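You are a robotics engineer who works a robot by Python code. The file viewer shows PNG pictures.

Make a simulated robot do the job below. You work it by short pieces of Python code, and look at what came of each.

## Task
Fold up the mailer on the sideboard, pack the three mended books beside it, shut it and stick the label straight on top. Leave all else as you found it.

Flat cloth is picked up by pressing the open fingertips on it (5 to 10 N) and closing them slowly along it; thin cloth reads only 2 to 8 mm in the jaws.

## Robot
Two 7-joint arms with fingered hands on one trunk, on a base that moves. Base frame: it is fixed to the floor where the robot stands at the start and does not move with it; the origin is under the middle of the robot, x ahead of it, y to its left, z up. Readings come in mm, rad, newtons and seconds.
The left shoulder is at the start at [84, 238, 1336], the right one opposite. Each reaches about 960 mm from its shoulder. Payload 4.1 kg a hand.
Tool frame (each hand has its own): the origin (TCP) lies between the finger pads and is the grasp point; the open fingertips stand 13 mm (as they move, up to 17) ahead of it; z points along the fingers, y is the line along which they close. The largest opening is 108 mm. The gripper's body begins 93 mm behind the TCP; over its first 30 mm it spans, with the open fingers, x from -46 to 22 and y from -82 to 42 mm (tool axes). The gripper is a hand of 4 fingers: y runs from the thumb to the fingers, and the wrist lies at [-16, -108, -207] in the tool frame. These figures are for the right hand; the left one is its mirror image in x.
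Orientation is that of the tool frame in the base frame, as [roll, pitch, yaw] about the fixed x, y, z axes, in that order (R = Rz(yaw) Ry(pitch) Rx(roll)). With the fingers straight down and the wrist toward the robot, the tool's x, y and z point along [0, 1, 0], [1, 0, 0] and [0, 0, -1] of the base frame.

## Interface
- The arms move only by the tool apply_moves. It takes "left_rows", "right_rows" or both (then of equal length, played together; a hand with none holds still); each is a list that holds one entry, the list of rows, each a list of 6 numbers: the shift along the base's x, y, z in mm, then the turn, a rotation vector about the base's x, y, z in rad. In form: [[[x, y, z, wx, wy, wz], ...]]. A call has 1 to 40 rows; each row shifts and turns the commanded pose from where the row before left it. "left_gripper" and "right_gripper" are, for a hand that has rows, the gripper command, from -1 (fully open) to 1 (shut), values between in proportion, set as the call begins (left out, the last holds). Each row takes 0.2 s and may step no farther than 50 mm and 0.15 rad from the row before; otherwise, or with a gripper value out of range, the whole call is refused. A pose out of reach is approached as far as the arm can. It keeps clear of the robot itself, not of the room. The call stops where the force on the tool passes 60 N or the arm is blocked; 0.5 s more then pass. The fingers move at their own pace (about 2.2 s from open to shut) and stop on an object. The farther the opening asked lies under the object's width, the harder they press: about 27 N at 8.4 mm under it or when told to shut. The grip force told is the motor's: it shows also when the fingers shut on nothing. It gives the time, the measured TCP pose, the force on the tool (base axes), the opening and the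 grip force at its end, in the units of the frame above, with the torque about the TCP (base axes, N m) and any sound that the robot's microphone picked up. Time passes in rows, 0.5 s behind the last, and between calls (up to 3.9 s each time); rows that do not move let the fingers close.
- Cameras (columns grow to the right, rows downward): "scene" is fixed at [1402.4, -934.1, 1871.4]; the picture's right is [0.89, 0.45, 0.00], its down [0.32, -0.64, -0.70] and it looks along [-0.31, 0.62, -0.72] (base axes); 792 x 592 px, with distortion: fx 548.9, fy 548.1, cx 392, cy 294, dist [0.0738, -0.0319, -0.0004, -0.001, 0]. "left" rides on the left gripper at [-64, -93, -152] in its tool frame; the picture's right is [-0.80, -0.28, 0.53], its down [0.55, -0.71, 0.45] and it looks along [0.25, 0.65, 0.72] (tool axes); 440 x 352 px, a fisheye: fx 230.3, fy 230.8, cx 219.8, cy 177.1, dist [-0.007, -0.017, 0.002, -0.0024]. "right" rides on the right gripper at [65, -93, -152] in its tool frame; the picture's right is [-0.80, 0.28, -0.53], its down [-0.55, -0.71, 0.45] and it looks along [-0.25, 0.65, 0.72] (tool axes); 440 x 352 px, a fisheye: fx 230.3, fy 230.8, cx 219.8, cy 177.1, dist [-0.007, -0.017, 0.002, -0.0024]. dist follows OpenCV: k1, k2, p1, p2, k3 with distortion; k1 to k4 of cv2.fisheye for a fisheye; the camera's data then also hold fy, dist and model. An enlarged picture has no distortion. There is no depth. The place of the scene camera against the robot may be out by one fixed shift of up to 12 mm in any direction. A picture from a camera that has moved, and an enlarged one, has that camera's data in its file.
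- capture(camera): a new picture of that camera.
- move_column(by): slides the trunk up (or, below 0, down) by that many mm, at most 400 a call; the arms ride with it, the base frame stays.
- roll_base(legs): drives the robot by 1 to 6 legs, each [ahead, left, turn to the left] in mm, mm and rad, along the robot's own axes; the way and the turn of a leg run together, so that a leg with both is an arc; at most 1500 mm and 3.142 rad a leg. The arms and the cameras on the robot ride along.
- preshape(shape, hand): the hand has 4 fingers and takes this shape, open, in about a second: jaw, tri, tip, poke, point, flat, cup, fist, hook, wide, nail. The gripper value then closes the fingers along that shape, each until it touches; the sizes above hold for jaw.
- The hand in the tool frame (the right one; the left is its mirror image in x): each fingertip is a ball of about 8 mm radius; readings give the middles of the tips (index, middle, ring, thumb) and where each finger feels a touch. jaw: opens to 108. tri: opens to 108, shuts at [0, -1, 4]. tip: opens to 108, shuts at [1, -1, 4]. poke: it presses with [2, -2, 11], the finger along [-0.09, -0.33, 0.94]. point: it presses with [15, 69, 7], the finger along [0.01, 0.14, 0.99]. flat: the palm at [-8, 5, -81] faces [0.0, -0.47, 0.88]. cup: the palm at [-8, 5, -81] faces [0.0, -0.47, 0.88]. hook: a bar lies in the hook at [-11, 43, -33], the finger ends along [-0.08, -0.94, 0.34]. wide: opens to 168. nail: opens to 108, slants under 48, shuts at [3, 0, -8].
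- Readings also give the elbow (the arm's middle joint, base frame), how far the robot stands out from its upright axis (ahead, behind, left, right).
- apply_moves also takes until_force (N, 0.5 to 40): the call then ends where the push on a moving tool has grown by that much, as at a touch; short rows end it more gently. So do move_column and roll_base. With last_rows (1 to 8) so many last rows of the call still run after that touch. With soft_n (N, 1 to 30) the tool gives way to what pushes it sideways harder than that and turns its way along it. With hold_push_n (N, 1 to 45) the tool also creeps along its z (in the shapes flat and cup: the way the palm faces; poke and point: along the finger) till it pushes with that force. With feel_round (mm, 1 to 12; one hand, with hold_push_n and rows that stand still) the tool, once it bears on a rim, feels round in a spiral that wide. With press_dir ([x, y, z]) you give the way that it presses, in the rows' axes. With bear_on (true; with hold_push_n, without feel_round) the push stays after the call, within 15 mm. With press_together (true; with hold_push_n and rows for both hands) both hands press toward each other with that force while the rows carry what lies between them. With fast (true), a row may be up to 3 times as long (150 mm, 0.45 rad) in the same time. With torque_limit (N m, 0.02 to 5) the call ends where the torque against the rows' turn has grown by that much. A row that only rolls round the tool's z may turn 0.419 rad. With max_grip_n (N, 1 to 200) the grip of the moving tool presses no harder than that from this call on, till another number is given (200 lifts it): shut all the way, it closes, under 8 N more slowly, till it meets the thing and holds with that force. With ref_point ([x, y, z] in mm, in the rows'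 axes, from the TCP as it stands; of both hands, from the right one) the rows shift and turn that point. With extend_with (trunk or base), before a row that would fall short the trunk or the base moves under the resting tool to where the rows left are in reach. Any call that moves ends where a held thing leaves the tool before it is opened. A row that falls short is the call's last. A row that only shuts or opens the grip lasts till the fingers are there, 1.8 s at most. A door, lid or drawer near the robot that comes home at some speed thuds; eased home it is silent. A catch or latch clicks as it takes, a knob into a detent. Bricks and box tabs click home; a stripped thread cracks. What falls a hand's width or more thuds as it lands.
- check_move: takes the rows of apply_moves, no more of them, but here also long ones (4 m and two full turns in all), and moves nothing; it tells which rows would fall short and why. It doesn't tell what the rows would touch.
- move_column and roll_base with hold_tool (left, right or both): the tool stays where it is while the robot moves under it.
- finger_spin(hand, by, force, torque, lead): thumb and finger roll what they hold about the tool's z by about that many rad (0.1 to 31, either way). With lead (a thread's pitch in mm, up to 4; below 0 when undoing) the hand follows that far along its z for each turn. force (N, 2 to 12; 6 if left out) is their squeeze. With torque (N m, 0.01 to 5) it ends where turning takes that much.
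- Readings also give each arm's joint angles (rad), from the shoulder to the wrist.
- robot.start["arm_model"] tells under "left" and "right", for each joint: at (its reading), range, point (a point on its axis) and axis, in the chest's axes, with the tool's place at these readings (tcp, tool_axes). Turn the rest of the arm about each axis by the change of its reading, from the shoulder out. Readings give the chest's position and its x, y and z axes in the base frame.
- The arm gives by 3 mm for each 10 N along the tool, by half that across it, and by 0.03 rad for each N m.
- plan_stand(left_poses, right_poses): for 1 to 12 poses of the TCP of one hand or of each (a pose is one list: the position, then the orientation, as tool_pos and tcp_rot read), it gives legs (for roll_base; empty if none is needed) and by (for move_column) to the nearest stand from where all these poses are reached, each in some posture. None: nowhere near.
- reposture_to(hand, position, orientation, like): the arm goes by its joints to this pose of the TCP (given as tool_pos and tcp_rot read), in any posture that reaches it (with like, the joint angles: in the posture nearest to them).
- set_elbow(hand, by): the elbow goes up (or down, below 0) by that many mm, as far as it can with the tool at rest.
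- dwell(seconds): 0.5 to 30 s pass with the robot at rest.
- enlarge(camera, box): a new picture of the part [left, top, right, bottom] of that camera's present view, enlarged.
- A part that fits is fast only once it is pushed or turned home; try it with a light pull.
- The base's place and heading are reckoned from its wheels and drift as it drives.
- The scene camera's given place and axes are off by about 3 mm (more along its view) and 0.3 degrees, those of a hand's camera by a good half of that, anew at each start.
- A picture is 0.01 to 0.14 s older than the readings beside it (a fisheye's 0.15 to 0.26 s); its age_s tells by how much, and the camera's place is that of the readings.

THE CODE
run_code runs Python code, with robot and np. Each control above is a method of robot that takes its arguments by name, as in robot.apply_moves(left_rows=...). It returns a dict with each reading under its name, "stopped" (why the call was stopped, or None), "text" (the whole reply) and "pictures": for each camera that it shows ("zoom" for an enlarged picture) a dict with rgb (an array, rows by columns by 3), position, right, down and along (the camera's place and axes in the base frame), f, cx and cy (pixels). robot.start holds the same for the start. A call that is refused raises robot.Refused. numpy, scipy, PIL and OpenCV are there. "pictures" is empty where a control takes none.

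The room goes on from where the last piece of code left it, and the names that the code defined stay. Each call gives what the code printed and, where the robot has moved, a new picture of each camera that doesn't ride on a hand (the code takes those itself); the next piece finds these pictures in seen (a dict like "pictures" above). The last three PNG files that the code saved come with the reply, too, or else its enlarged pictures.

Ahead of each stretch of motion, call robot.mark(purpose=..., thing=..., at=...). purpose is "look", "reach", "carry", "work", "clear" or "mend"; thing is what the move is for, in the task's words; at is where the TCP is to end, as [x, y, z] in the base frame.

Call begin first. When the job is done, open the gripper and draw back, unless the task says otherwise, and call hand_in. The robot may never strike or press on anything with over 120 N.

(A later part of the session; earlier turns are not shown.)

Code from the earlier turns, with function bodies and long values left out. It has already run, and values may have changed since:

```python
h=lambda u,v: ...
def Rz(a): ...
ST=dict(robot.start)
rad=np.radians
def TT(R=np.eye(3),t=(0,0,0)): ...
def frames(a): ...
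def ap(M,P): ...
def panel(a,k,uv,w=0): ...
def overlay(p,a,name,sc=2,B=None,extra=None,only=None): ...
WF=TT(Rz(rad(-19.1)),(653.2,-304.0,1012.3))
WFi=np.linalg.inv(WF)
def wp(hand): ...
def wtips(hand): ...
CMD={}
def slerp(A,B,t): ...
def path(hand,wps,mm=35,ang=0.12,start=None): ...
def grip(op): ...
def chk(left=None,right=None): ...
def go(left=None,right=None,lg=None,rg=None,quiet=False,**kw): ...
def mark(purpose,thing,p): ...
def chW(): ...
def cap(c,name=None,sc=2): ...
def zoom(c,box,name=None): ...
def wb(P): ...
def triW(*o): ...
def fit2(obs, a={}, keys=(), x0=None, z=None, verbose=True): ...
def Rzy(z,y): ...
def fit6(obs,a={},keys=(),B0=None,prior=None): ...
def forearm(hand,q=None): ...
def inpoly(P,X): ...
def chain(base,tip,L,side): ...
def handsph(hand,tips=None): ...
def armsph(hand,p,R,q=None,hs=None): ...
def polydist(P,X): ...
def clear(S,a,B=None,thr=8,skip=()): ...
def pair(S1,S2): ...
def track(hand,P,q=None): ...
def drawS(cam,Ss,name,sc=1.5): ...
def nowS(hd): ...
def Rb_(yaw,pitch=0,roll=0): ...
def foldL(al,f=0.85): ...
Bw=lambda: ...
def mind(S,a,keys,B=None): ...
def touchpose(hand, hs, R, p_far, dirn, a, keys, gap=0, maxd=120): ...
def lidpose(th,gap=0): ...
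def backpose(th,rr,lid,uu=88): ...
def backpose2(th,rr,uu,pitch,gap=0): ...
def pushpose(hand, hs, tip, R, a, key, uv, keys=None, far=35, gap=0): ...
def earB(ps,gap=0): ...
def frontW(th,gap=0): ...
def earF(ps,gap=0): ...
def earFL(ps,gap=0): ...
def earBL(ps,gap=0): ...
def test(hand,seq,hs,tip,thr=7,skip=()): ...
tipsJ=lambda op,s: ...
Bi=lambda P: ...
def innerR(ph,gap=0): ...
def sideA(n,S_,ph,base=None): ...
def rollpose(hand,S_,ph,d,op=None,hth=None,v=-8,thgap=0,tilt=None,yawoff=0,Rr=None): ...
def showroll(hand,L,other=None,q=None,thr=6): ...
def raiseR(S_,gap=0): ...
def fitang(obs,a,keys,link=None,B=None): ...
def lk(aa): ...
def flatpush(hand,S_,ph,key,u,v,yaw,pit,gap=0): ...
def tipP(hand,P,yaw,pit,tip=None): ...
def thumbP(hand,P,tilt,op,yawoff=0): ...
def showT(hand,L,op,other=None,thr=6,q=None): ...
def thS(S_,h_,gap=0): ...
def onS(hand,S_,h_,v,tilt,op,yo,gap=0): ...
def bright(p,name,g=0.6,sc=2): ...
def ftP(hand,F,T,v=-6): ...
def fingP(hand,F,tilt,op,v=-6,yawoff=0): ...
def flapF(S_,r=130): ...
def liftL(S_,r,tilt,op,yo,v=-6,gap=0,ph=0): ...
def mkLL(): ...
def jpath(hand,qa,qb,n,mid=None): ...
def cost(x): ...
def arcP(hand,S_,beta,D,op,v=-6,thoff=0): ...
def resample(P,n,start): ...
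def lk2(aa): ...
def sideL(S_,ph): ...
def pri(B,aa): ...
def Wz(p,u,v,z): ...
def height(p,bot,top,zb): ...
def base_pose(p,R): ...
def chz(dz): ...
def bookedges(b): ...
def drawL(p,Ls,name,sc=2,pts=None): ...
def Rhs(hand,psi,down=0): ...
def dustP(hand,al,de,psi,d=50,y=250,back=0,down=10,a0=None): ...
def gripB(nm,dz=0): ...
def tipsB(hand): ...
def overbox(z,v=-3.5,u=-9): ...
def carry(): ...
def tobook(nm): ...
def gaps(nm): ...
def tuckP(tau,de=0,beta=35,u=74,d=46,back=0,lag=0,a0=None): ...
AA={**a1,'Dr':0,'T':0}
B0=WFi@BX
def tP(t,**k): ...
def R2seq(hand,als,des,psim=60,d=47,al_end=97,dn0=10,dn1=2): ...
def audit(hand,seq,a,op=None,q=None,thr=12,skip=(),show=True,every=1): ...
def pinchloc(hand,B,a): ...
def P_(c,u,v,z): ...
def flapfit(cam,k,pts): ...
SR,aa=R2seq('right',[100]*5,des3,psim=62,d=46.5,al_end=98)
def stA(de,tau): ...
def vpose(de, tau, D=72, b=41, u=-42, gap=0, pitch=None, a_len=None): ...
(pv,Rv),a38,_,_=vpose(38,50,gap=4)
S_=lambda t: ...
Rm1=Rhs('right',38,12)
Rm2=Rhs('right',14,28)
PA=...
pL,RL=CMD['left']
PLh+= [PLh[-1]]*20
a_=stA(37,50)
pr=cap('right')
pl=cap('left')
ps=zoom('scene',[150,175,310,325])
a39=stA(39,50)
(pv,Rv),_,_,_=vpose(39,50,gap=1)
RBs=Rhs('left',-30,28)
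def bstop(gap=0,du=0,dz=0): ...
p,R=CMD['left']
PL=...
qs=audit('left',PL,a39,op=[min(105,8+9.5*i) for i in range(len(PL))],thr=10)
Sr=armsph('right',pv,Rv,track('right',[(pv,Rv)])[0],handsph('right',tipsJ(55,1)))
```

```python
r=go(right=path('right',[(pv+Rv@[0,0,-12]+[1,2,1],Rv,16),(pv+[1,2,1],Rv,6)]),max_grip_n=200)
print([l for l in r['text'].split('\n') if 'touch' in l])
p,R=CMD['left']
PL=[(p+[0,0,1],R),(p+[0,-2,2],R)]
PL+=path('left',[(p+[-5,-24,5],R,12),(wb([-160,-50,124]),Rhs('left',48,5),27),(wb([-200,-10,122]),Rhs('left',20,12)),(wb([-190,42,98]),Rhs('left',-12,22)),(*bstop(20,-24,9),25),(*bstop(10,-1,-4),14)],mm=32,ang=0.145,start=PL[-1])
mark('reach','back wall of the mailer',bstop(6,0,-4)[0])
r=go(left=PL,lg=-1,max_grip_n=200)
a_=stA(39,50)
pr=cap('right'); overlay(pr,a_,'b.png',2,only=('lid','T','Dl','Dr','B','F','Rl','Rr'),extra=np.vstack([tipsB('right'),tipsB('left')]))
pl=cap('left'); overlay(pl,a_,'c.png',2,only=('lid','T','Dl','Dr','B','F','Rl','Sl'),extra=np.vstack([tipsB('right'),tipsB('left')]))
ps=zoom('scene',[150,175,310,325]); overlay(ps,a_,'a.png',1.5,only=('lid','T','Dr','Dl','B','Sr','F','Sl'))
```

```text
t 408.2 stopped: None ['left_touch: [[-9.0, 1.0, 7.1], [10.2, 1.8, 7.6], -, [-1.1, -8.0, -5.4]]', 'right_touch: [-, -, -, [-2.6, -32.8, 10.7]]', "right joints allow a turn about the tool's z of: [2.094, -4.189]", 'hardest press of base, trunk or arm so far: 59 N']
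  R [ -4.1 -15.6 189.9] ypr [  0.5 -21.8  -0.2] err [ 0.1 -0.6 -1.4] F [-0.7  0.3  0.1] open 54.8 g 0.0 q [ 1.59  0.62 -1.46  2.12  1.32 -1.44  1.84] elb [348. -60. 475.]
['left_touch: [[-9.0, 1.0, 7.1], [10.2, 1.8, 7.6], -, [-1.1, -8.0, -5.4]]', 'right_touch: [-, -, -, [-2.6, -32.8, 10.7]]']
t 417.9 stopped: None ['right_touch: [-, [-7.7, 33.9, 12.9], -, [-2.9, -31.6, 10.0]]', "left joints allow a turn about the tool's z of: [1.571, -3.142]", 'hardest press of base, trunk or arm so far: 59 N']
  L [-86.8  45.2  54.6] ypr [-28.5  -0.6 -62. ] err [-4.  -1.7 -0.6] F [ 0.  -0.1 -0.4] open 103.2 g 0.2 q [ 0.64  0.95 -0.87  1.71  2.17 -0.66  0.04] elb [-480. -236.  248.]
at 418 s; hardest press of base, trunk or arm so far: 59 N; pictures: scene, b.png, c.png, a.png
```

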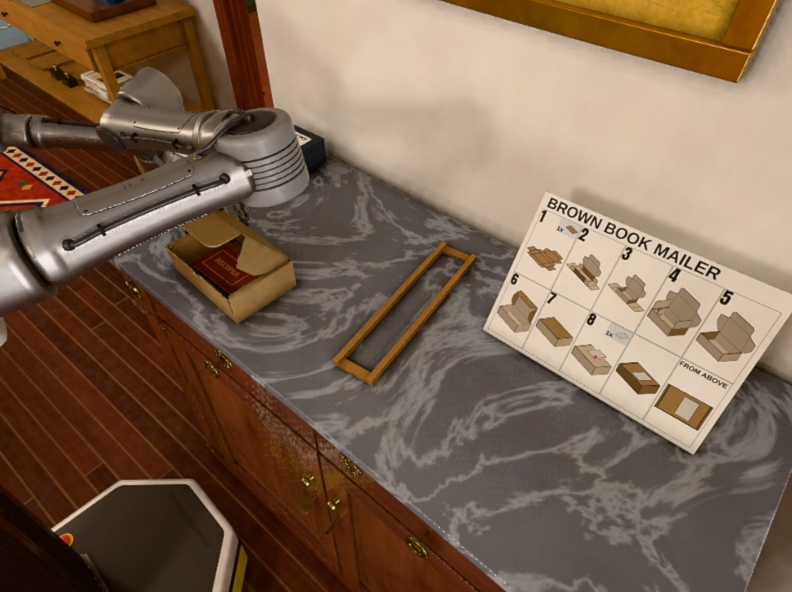

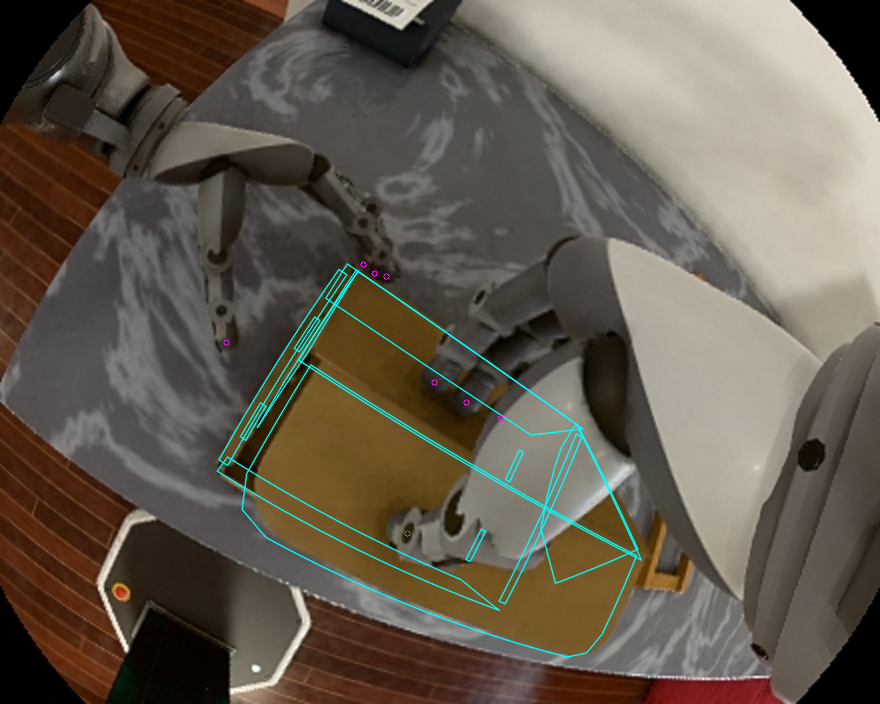

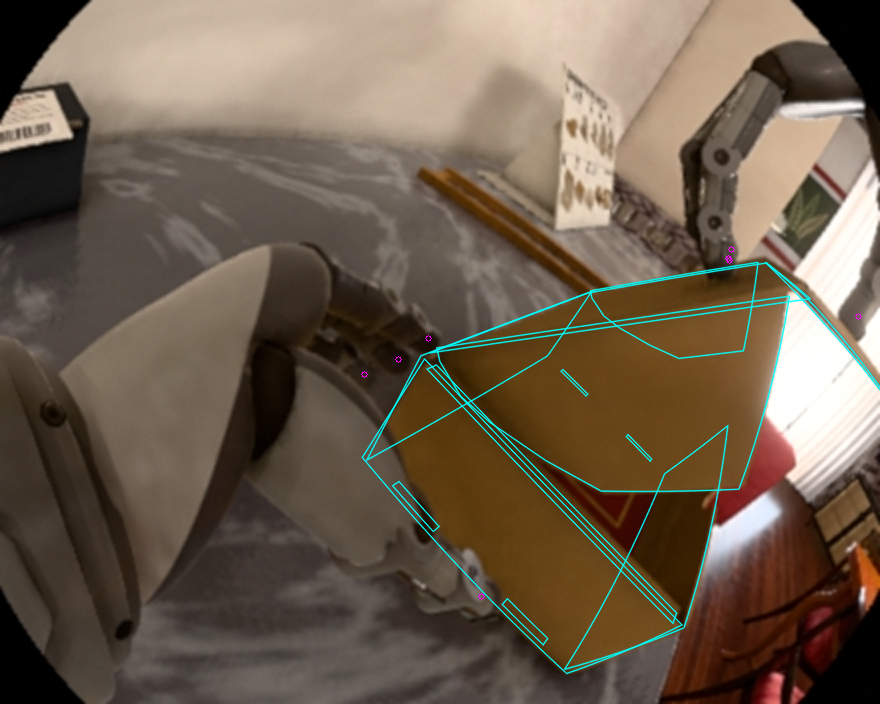

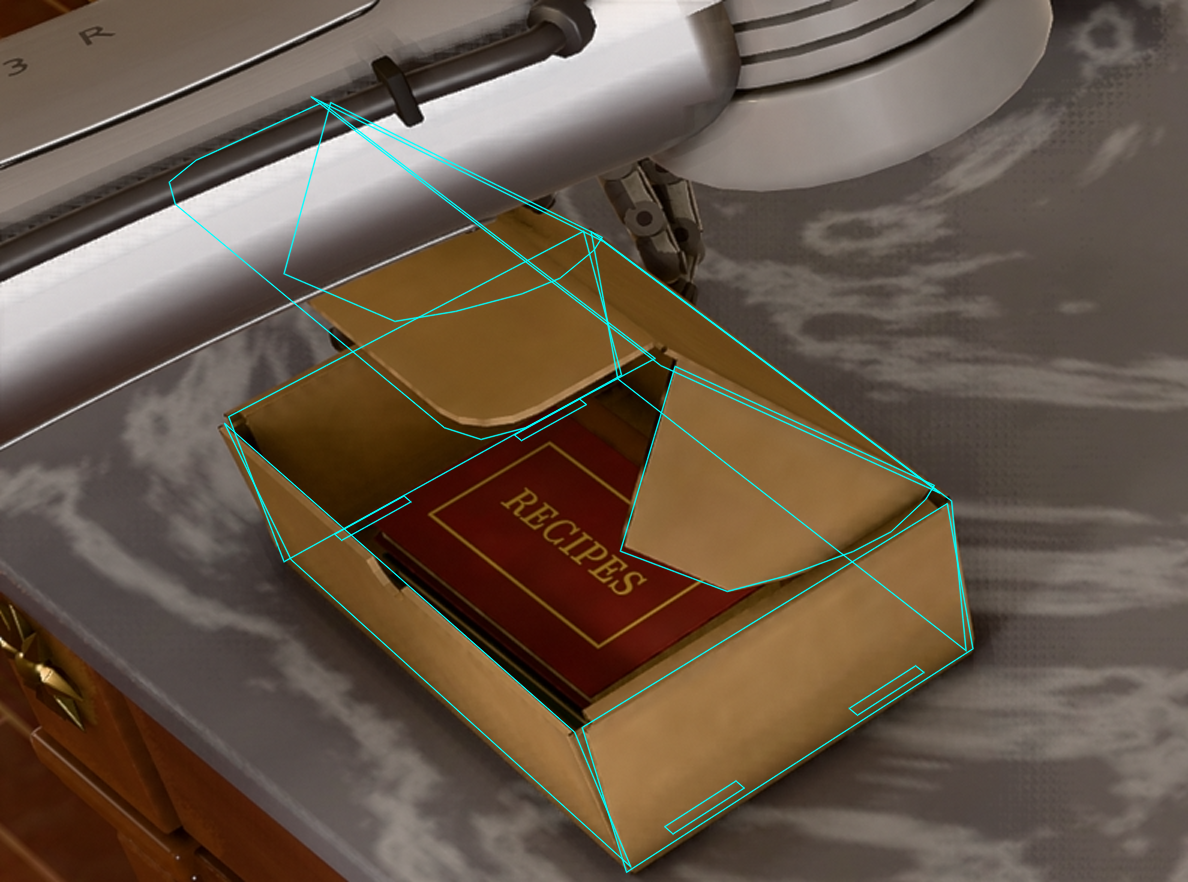

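```python
print(ST['right_fingertips'], Bi(wtips('left')).round(1).tolist())
DT=[(40,55),(41.5,61),(43,67),(45,74),(47,80),(49.5,86),(52,92),(54.5,97),(57,101),(59,104),(60.5,105)]
VV=[vpose(*x) for x in DT]; PV=[(v[0][0]+[1,2,1],v[0][1]) for v in VV]
qs=audit('right',PV,[v[1] for v in VV],op=52,thr=8,every=2)
pb,Rb3=CMD['left']; PLb=[(pb+[1.5,-1.5,0],Rb3),(pb+[3,-2.5,0],Rb3)]; PLb+=[PLb[-1]]*(len(PV)-2)
print(pair(armsph('right',*PV[-1],qs[-1]),nowS('left')))
_=chk(left=PLb,right=PV)
```

```text
[[8.7, 34.6, 4.1], [-9.6, 35.4, 4.0], [-27.2, 35.5, -0.1], [-2.9, -34.5, 2.6]] [[-85.2, 94.6, 59.8], [-92.5, 99.0, 43.3], [-103.5, 105.9, 29.3], [-154.2, -6.4, 47.2]]
0 [-41. -19. 186.] [ 1.6   0.64 -1.5   2.16  1.24 -1.42  1.88] arm-table 354 tip0-lid:1 tip1-lid:1 tip3-T:1 tip2-lid:4
2 [-41. -24. 175.] [ 1.61  0.62 -1.59  2.25  1.04 -1.45  2.03] arm-table 329 tip3-T:0 tip0-lid:1 tip1-lid:1 tip2-lid:4
4 [-41. -28. 161.] [ 1.58  0.58 -1.68  2.32  0.81 -1.55  2.16] arm-table 298 tip3-T:-1 tip0-lid:1 tip1-lid:1 tip2-lid:3
6 [-41. -31. 146.] [ 1.53  0.53 -1.75  2.34  0.61 -1.67  2.24] arm-table 265 tip3-T:-2 tip0-lid:0 tip1-lid:0 tip2-lid:3 th-T:7
8 [-41. -32. 132.] [ 1.46  0.49 -1.8   2.34  0.44 -1.78  2.25] arm-table 237 tip3-T:-2 tip0-lid:0 tip1-lid:0 tip2-lid:3 th-T:6
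10 [-41. -33. 123.] [ 1.38  0.46 -1.81  2.32  0.33 -1.85  2.22] arm-table 219 tip3-T:-3 tip0-lid:0 tip1-lid:0 tip2-lid:3 th-T:5
right least arm-table 219
tip0/tip0:104
check 11 rows: every row is in reach
left fingertips at the last pose, as now bent (base frame): [[639.0, -201.0, 1073.0], [634.0, -194.0, 1056.0], [626.0, -185.0, 1042.0], [543.0, -276.0, 1060.0]]
right fingertips at the last pose, as now bent (base frame): [[641.0, -298.0, 1141.0], [658.0, -303.0, 1141.0], [675.0, -309.0, 1145.0], [631.0, -365.0, 1122.0]]
at 418 s; hardest press of base, trunk or arm so far: 59 N; pictures: scene
```

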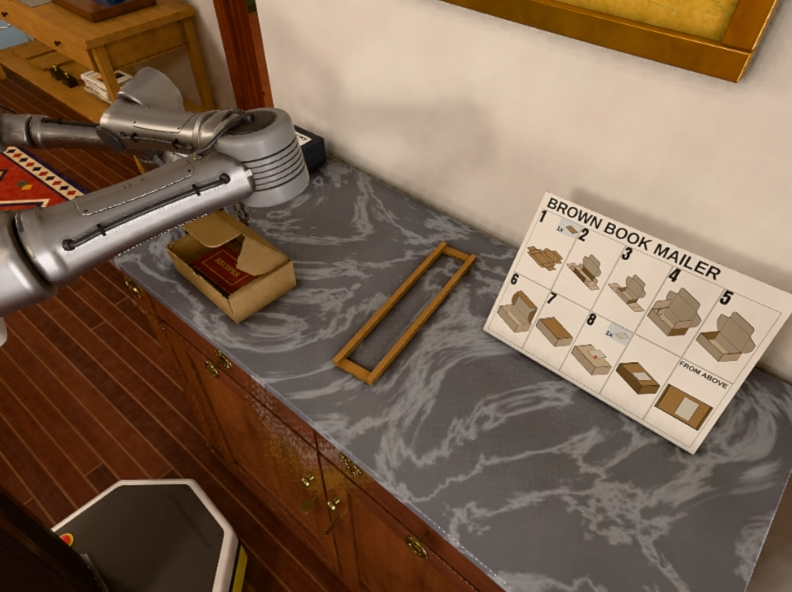

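```python
mark('work','lid and tuck flap of the mailer',PV[-1][0])
r=go(left=PLb[:10],right=PV[:10])
a_=stA(59,104)
pr=cap('right'); overlay(pr,a_,'b.png',2,only=('lid','T','B','F','Rl','Rr'),extra=np.vstack([tipsB('right'),tipsB('left')]))
zl=zoom('left',[270,170,440,340]); overlay(zl,a_,'c.png',2,only=('lid','T','Dl','B','F','Rl'),extra=np.vstack([tipsB('right'),tipsB('left')]))
ps=zoom('scene',[150,195,310,325]); overlay(ps,a_,'a.png',1.5,only=('lid','T','Dr','B','Sr','F'))
```

```text
t 421.1 stopped: None ['left_touch: [[-11.1, 54.6, 5.8], -, -, -]', 'right_touch: [-, -, -, [-3.2, -30.3, 7.0]]', "left joints allow a turn about the tool's z of: [1.571, -3.142]", "right joints allow a turn about the tool's z of: [0.698, -4.189]", 'hardest press of base, trunk or arm so far: 59 N']
  L [-83.4  43.   54.9] ypr [-28.4  -0.6 -61.9] err [-3.6 -1.4 -0.3] F [-0.1  0.9  0.8] open 102.7 g 0.1 q [ 0.64  0.96 -0.87  1.72  2.16 -0.64  0.05] elb [-478. -235.  249.]
  R [ -4.8 -33.3 127.1] ypr [ 0.7 14.9 -0.1] err [-0.9 -2.1  0.1] F [-0.2 -3.   2.7] open 55.5 g 0.0 q [ 1.5   0.45 -1.86  2.34  0.44 -1.8   2.32] elb [308. -51. 401.]
at 421 s; hardest press of base, trunk or arm so far: 59 N; pictures: scene, b.png, c.png, a.png
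```

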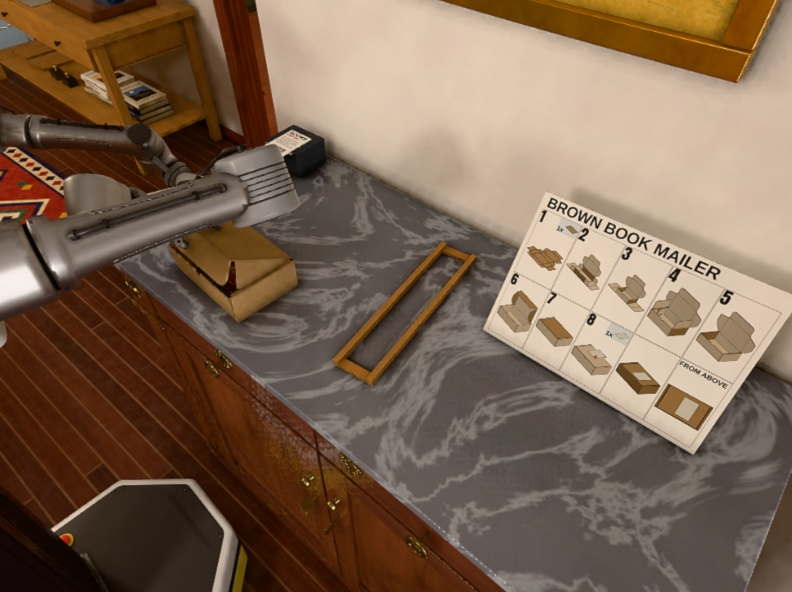

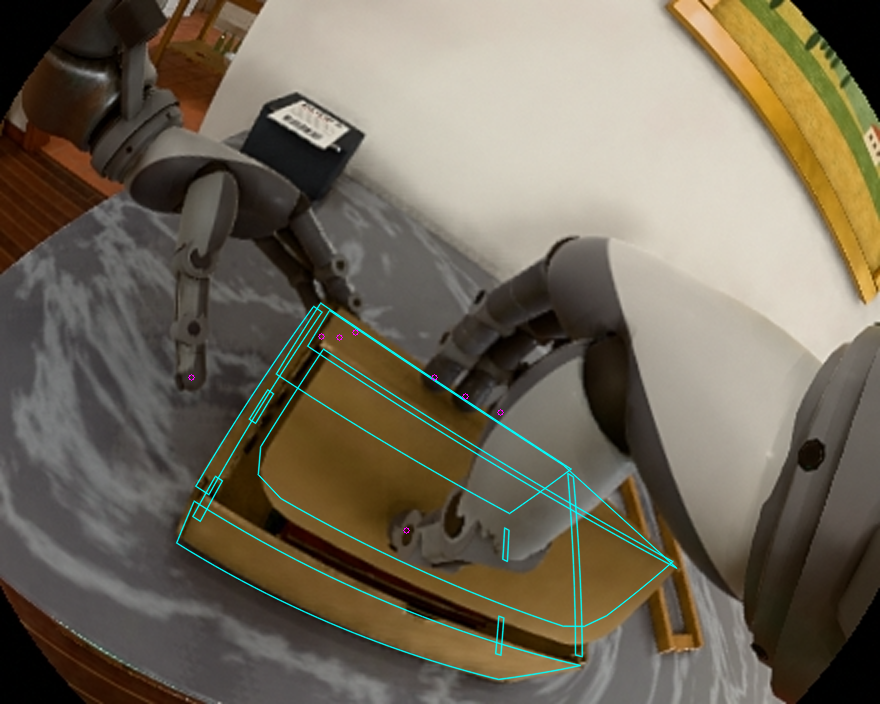

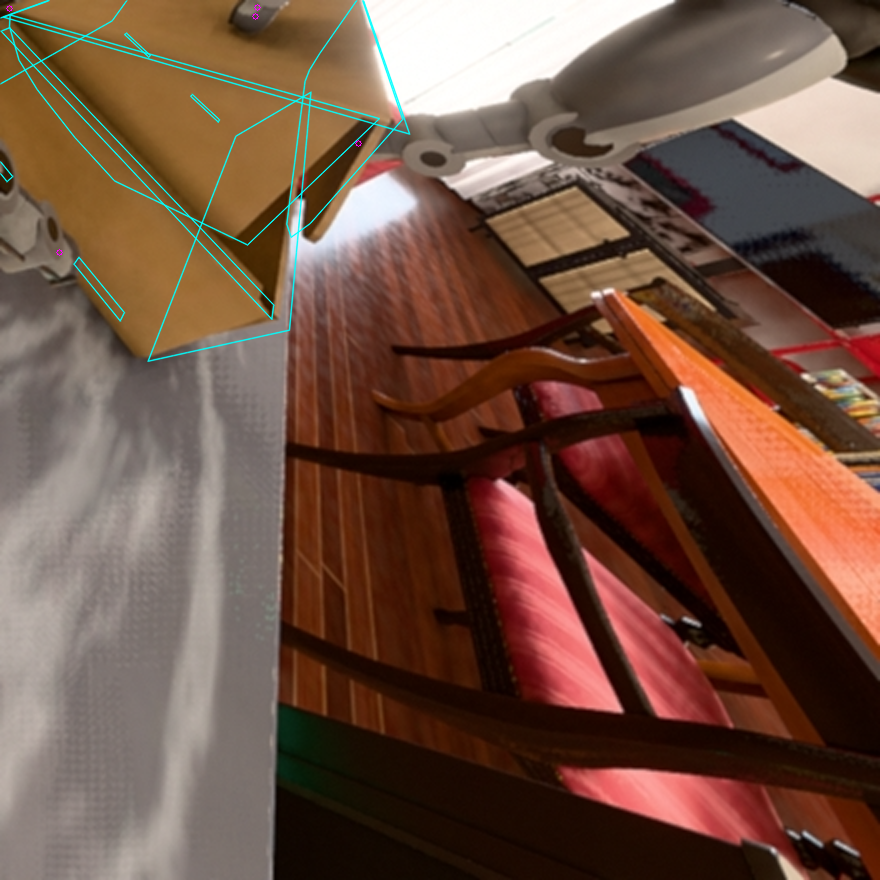

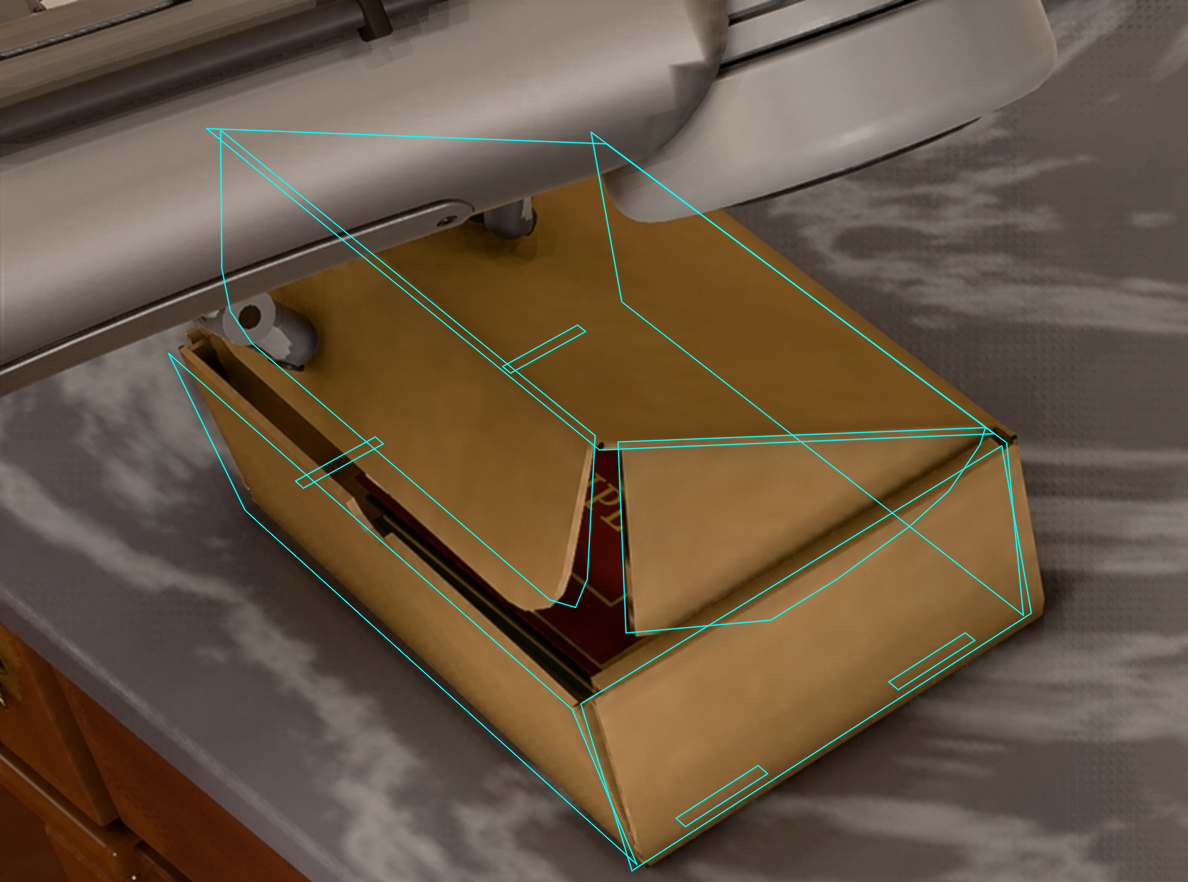

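```python
zl=zoom('left',[330,150,430,250]); bright(zl,'a.png',1.1,2)
zr=zoom('right',[200,240,350,352]); bright(zr,'b.png',1.3,2)
zr2=zoom('right',[80,150,200,290]); bright(zr2,'c.png',1.3,2)
```

```text
at 421 s; hardest press of base, trunk or arm so far: 59 N; pictures: a.png, b.png, c.png
```

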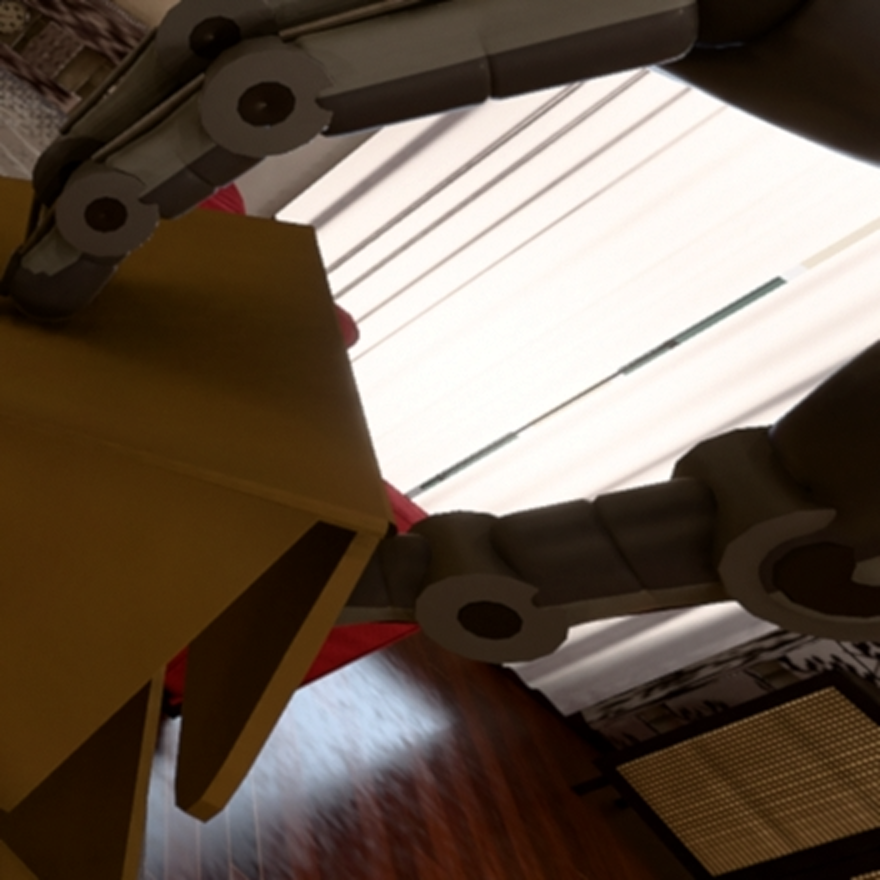

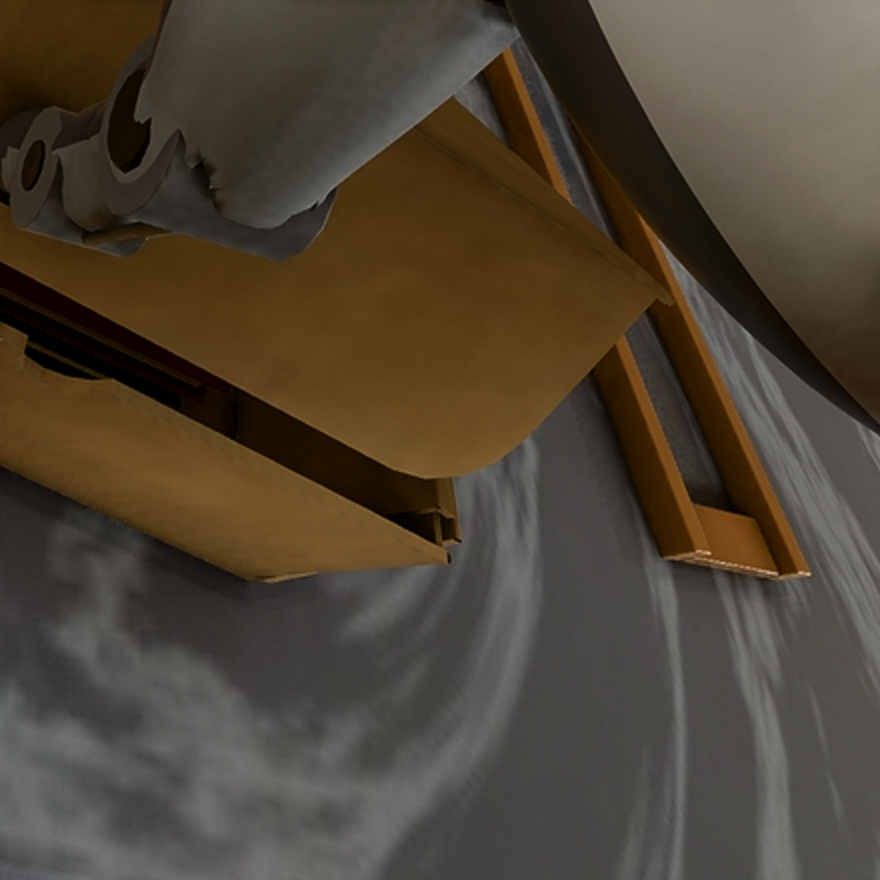

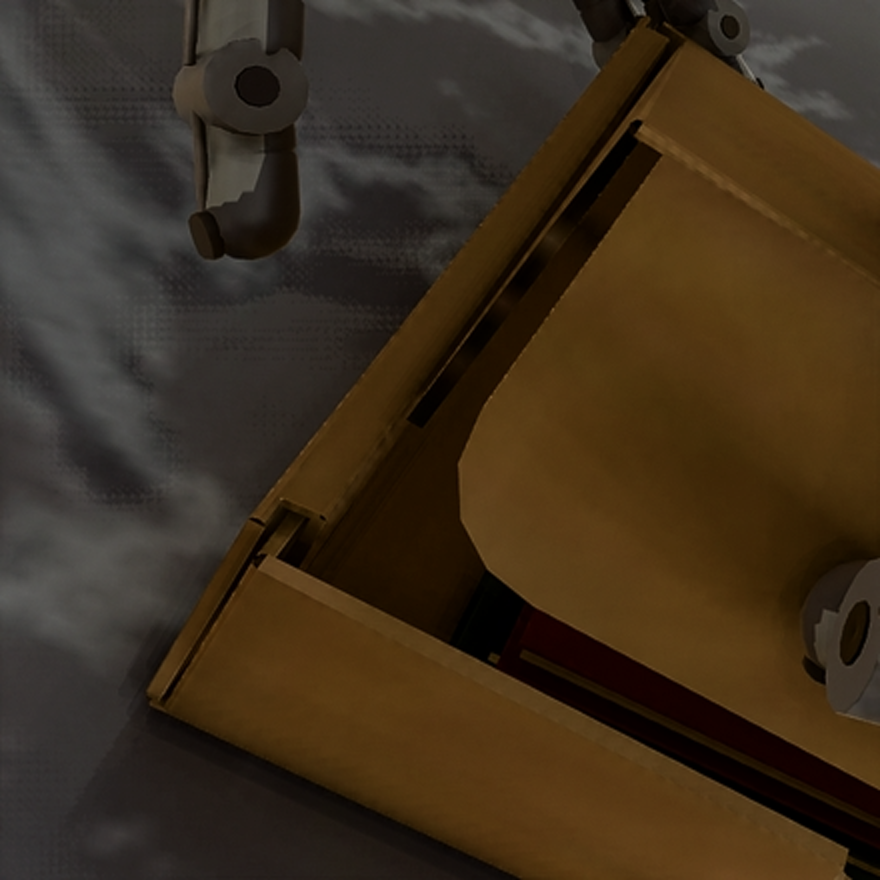

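```python
obs=[(zl,*h(388,527),'lid',(-106,300),-3),(zl,*h(314,226),'lid',(106,300),-3),(zl,*h(206,822),'T',(-85,367),-3),(zl,*h(6,812),'Dl',(-170,271),-3),
 (zr,*h(673,303),'lid',(106,300),-3),(zr,*h(443,548),'F',(112,-150),0),(zr,*h(450,562),'F',(112,-150),-3),(zr,*h(393,470),'T',(83,367),-3),(zr,*h(260,583),'base',(116.5,-78),-2.5),
 (zr2,*h(272,555),'F',(-112,-150),0),(zr2,*h(258,566),'F',(-112,-150),-3),(zr2,*h(150,706),'base',(-116.5,-78),-2.5),(zr2,*h(636,135),'lid',(-106,300),-3),(zr2,*h(535,607),'T',(-83,367),-3),(zr2,*h(680,42),'lid',(-106,151),-3),(zr2,*h(423,428),'Dl',(-170,271),0)]
B1,a1=fit2(obs,stA(60,95),('lid','T','F','B'))
print('delta',a1['lid']+a1['B']-90,'T tip outer',panel(a1,'T',[(0,367)],-3)[0],'wall top inner',panel(a1,'F',[(0,-150)],0)[0])
obsR=[o for o in obs if o[0] is not zl]
B2,a2=fit2(obsR,stA(60,95),('lid','T','F'))
print('delta',a2['lid']+a2['B']-90,'T tip outer',panel(a2,'T',[(0,367)],-3)[0],'wall top inner',panel(a2,'F',[(0,-150)],0)[0])
print('thumb in T',ap(np.linalg.inv(WFi@B1@frames(a1)['T']),wtips('right')[3]),'fingers in lid',ap(np.linalg.inv(WFi@B1@frames(a1)['lid']),wtips('right')[:3]))
zl2=zoom('left',[310,180,410,280]); overlay(zl2,a1,'a.png',2,B=B1,only=('T','F','lid'))
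```

```text
pose [40.97  5.27 -0.07] {'lid': np.float64(63.3), 'T': np.float64(94.7), 'F': np.float64(85.6), 'B': np.float64(86.9)} res mm [1.6 0.9 3.1 1.2 2.  0.9 1.5 3.8 3.3 1.6 2.7 1.  0.6 5.3 2.2 1.3]
delta 60.259565139612675 T tip outer [  0.   -79.05  85.73] wall top inner [  0.   -81.13  71.4 ]
pose [41.46  4.72 -0.2 ] {'lid': np.float64(64.4), 'T': np.float64(96.2), 'F': np.float64(86.1)} res mm [2.2 0.9 1.1 1.6 3.1 2.  2.9 1.6 0.3 5.  3.  1. ]
delta 60.41440283576952 T tip outer [  0.   -76.27  84.46] wall top inner [  0.   -80.47  71.43]
thumb in T [-42.13 338.93  -9.51] fingers in lid [[-54.84 253.75 -11.46]
 [-36.96 252.14 -11.72]
 [-18.95 255.67 -15.34]]
at 421 s; hardest press of base, trunk or arm so far: 59 N; pictures: a.png
```

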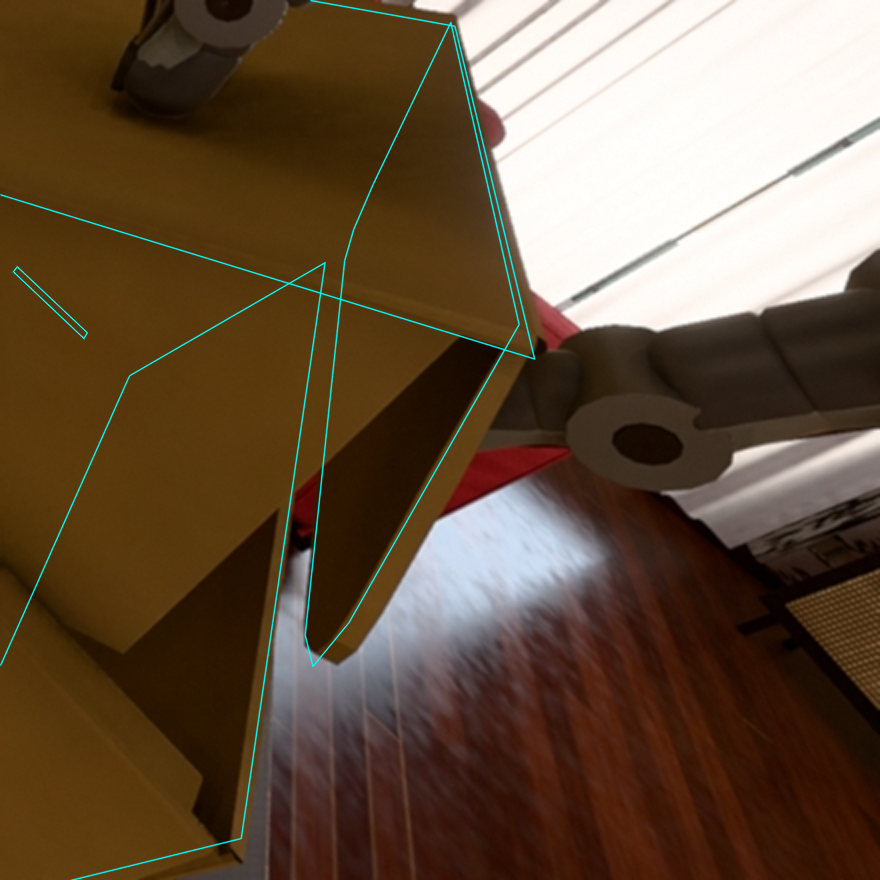

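```python
BX=WF@TT(Rz(rad(-0.1)),(41.1,5.1,B0[2,3])); AA.update(B=86.5,F=86)
vk=dict(D=70,b=39,u=-46)
(p0,R0_),_,al,pt=vpose(60.3,95.5,**vk); print(Bi(p0),Bi(wp('right')[0]),al,pt)
def thumbpos(P): return P[0]+P[1]@[-3,-35,2.6]
off=thumbpos(CMD['right'])-thumbpos((p0,R0_)); print(off)
DT=[(60.6,99),(61.3,102),(62.8,103),(64.5,103),(66.5,103),(68.5,102),(70.5,101)]
VV=[vpose(*x,**vk) for x in DT]; PV=[(v[0][0]+off,v[0][1]) for v in VV]
for v in VV: print(round(v[2]),round(v[3]),panel(v[1],'T',[(0,367)],-3)[0].round(1))
qs=audit('right',PV,[v[1] for v in VV],op=52,thr=8,every=2)
_=chk(right=PV)
```

```text
[-46.   -41.14 127.27] [-45.8  -38.47 126.6 ] 43.34586466165413 15.4140886912248
[ 1.71  4.83 -0.63]
45 16 [  0.  -74.   82.7]
48 17 [  0.  -70.8  79.7]
48 18 [  0.  -69.8  75.3]
48 20 [  0.  -69.9  70.9]
48 22 [  0.  -69.8  65.6]
48 24 [  0.  -70.6  60.5]
47 26 [  0.  -71.3  55.4]
0 [-44. -35. 125.] [ 1.45  0.46 -1.84  2.32  0.39 -1.82  2.29] arm-table 224 tip3-T:-5 tip0-lid:1 tip1-lid:1 th-T:3 tip2-lid:3
2 [-44. -34. 119.] [ 1.37  0.44 -1.82  2.3   0.3  -1.88  2.24] arm-table 211 tip3-T:-5 tip0-lid:1 tip1-lid:1 th-T:3 tip2-lid:3
4 [-44. -37. 111.] [ 1.27  0.42 -1.82  2.27  0.16 -1.95  2.17] arm-table 193 tip3-T:-5 tip0-lid:0 tip1-lid:0 th-T:3 tip2-lid:3
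6 [-44. -41. 103.] [ 1.31  0.38 -1.92  2.26  0.11 -1.99  2.25] arm-table 178 tip3-T:-5 tip0-lid:0 tip1-lid:0 tip2-lid:3 th-T:3 tip3-F:8
right least arm-table 178
check 7 rows: every row is in reach
right fingertips at the last pose, as now bent (base frame): [[640.0, -303.0, 1126.0], [658.0, -308.0, 1125.0], [674.0, -316.0, 1130.0], [630.0, -368.0, 1096.0]]
at 421 s; hardest press of base, trunk or arm so far: 59 N; pictures: scene
```

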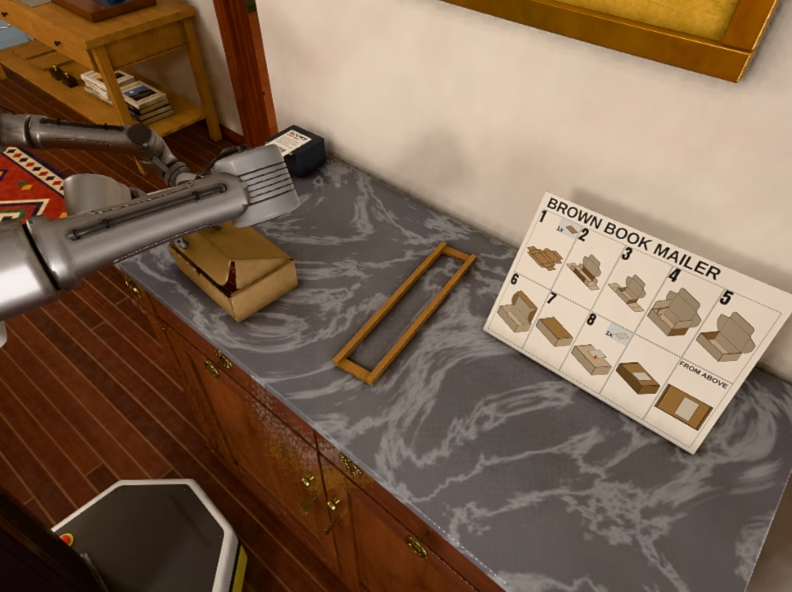

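```python
r=go(right=PV[:6],until_force=6)
a_=stA(68.5,102)
zl2=zoom('left',[310,180,410,280]); overlay(zl2,a_,'a.png',2,only=('T','F','lid'))
pr=cap('right'); overlay(pr,a_,'b.png',2,only=('lid','T','B','F','Rl','Rr'),extra=np.vstack([tipsB('right'),tipsB('left')]))
ps=zoom('scene',[150,195,310,325]); overlay(ps,a_,'c.png',1.5,only=('lid','T','Dr','B','Sr','F'))
```

```text
t 422.8 stopped: None ['left_touch: [[-10.0, 52.9, 6.8], -, -, -]', 'right_touch: [-, -, -, [-2.7, -29.6, 5.5]]', "right joints allow a turn about the tool's z of: [0.349, -4.363]", 'hardest press of base, trunk or arm so far: 59 N']
  R [ -3.8 -36.1 106.3] ypr [-0.5 23.6 -0.1] err [-0.5 -2.3 -1. ] F [ 0.3 -4.   2.1] open 55.1 g 0.1 q [ 1.45  0.36 -1.99  2.29  0.27 -1.94  2.41] elb [281. -55. 376.]
at 423 s; hardest press of base, trunk or arm so far: 59 N; pictures: scene, a.png, b.png, c.png
```

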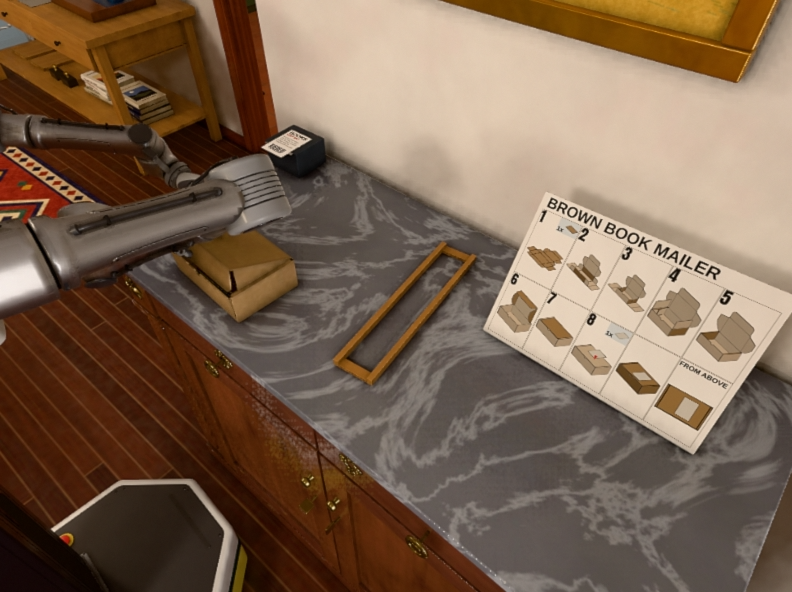

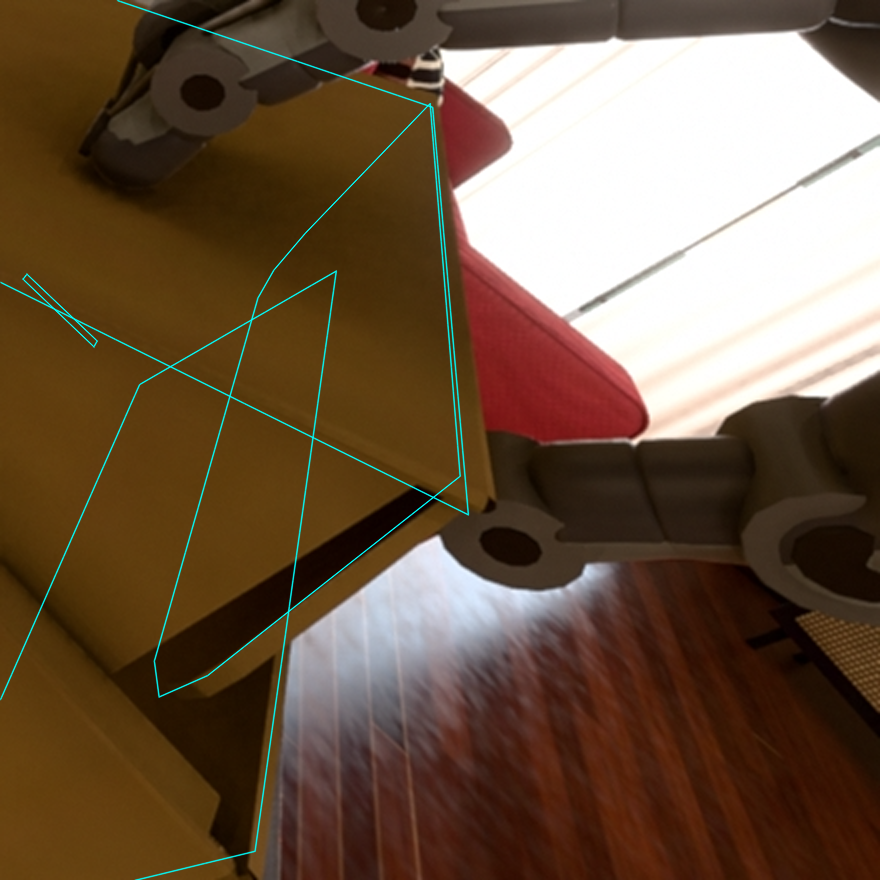

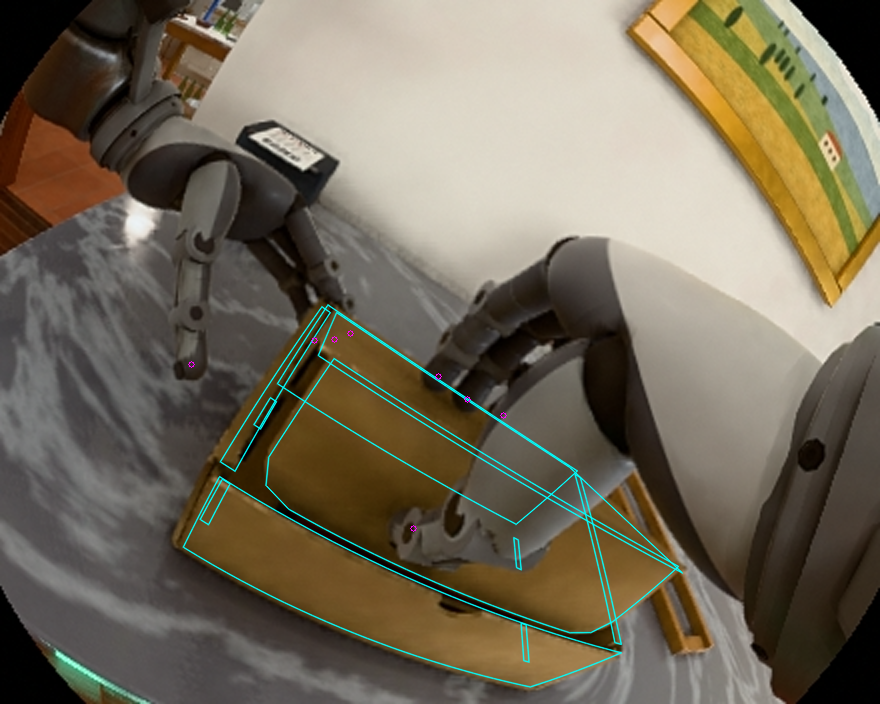

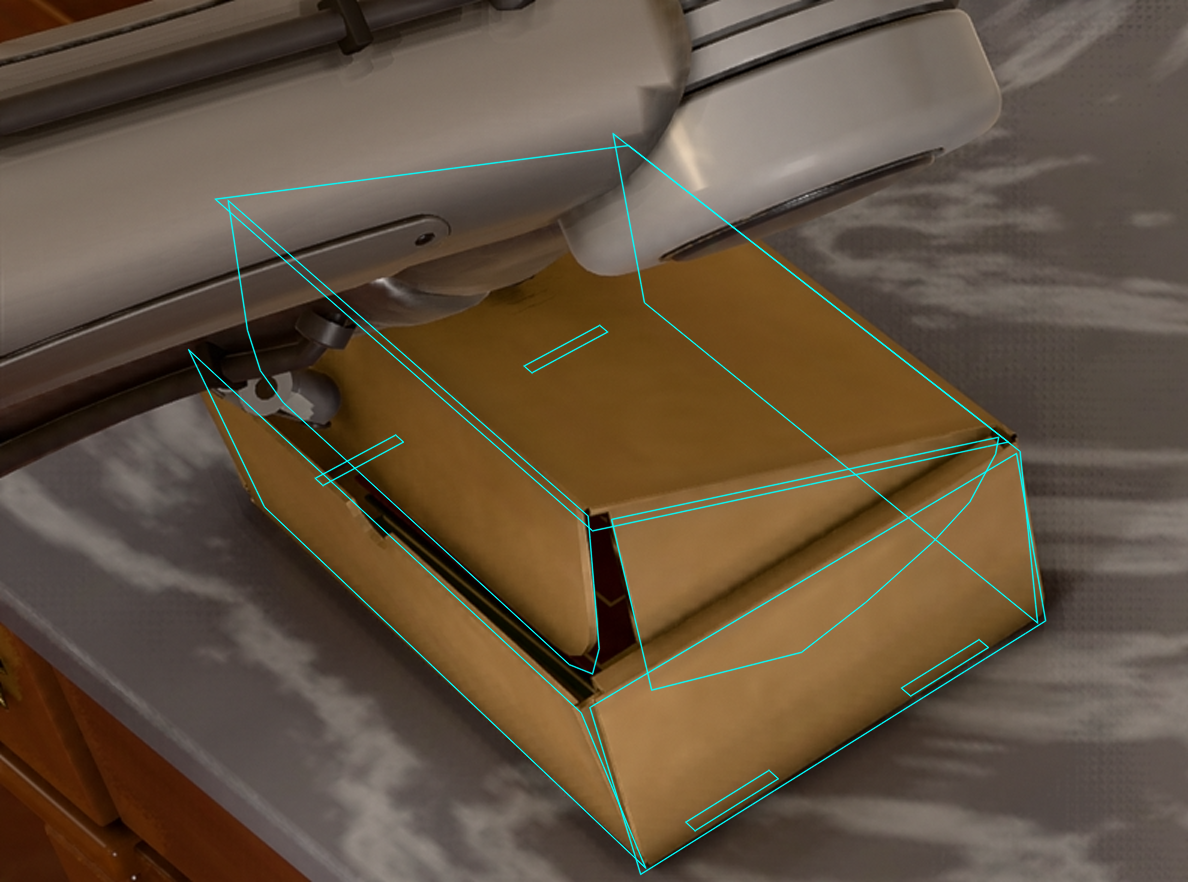

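```python
DP=[(70.5,24.5),(72.5,22),(74.5,16),(77,9),(80,3),(83,-2),(85.5,-5),(87.5,-7)]
VV=[vpose(d,min(100,84),a_len=48,pitch=pt,**vk) for d,pt in DP]
PV=[(v[0][0]+off*[1,max(0,1-i/5),1],v[0][1]) for i,v in enumerate(VV)]
print(Bi(CMD['right'][0]))
qs=audit('right',PV,[v[1] for v in VV],op=53,thr=8)
_=chk(right=PV)
```

```text
[-44.3  -38.98 106.78]
0 [-44. -40. 103.] [ 1.36  0.38 -1.95  2.27  0.18 -1.95  2.32] arm-table 184 th-T:-7 tip3-T:-4 tip0-lid:0 tip1-lid:0 tip2-lid:3
1 [-44. -43. 101.] [ 1.3   0.4  -1.88  2.27  0.17 -1.94  2.24] arm-table 188 tip3-T:-9 th-T:-2 tip0-lid:0 tip1-lid:0 tip2-lid:3 tip3-F:6
2 [-44. -46. 102.] [ 1.27  0.43 -1.79  2.29  0.25 -1.9   2.17] arm-table 202 tip3-T:-4 tip0-lid:-0 tip1-lid:-0 tip2-lid:3 th-T:5
3 [-44. -49. 102.] [ 1.26  0.46 -1.7   2.3   0.39 -1.83  2.12] arm-table 219 tip0-lid:-1 tip1-lid:-1 tip2-lid:3 tip3-T:4 f1-lid:8
4 [-44. -51. 100.] [ 1.27  0.49 -1.65  2.29  0.51 -1.77  2.1 ] arm-table 230 tip0-lid:-1 tip1-lid:-1 tip2-lid:3 f1-lid:7 f0-lid:8
5 [-44. -53.  98.] [ 1.29  0.51 -1.62  2.28  0.62 -1.71  2.08] arm-table 239 tip0-lid:-1 tip1-lid:-1 tip2-lid:3 f1-lid:6 f0-lid:7
6 [-44. -54.  96.] [ 1.31  0.52 -1.61  2.27  0.68 -1.66  2.07] arm-table 242 tip0-lid:-1 tip1-lid:-1 tip2-lid:3 f1-lid:5 f0-lid:7
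7 [-44. -54.  93.] [ 1.32  0.52 -1.61  2.26  0.72 -1.63  2.07] arm-table 243 tip0-lid:-1 tip1-lid:-1 tip2-lid:3 f1-lid:4 f0-lid:6
right least arm-table 184
check 8 rows: every row is in reach
right fingertips at the last pose, as now bent (base frame): [[637.0, -314.0, 1097.0], [654.0, -320.0, 1096.0], [671.0, -325.0, 1101.0], [624.0, -384.0, 1106.0]]
at 423 s; hardest press of base, trunk or arm so far: 59 N; pictures: scene
```

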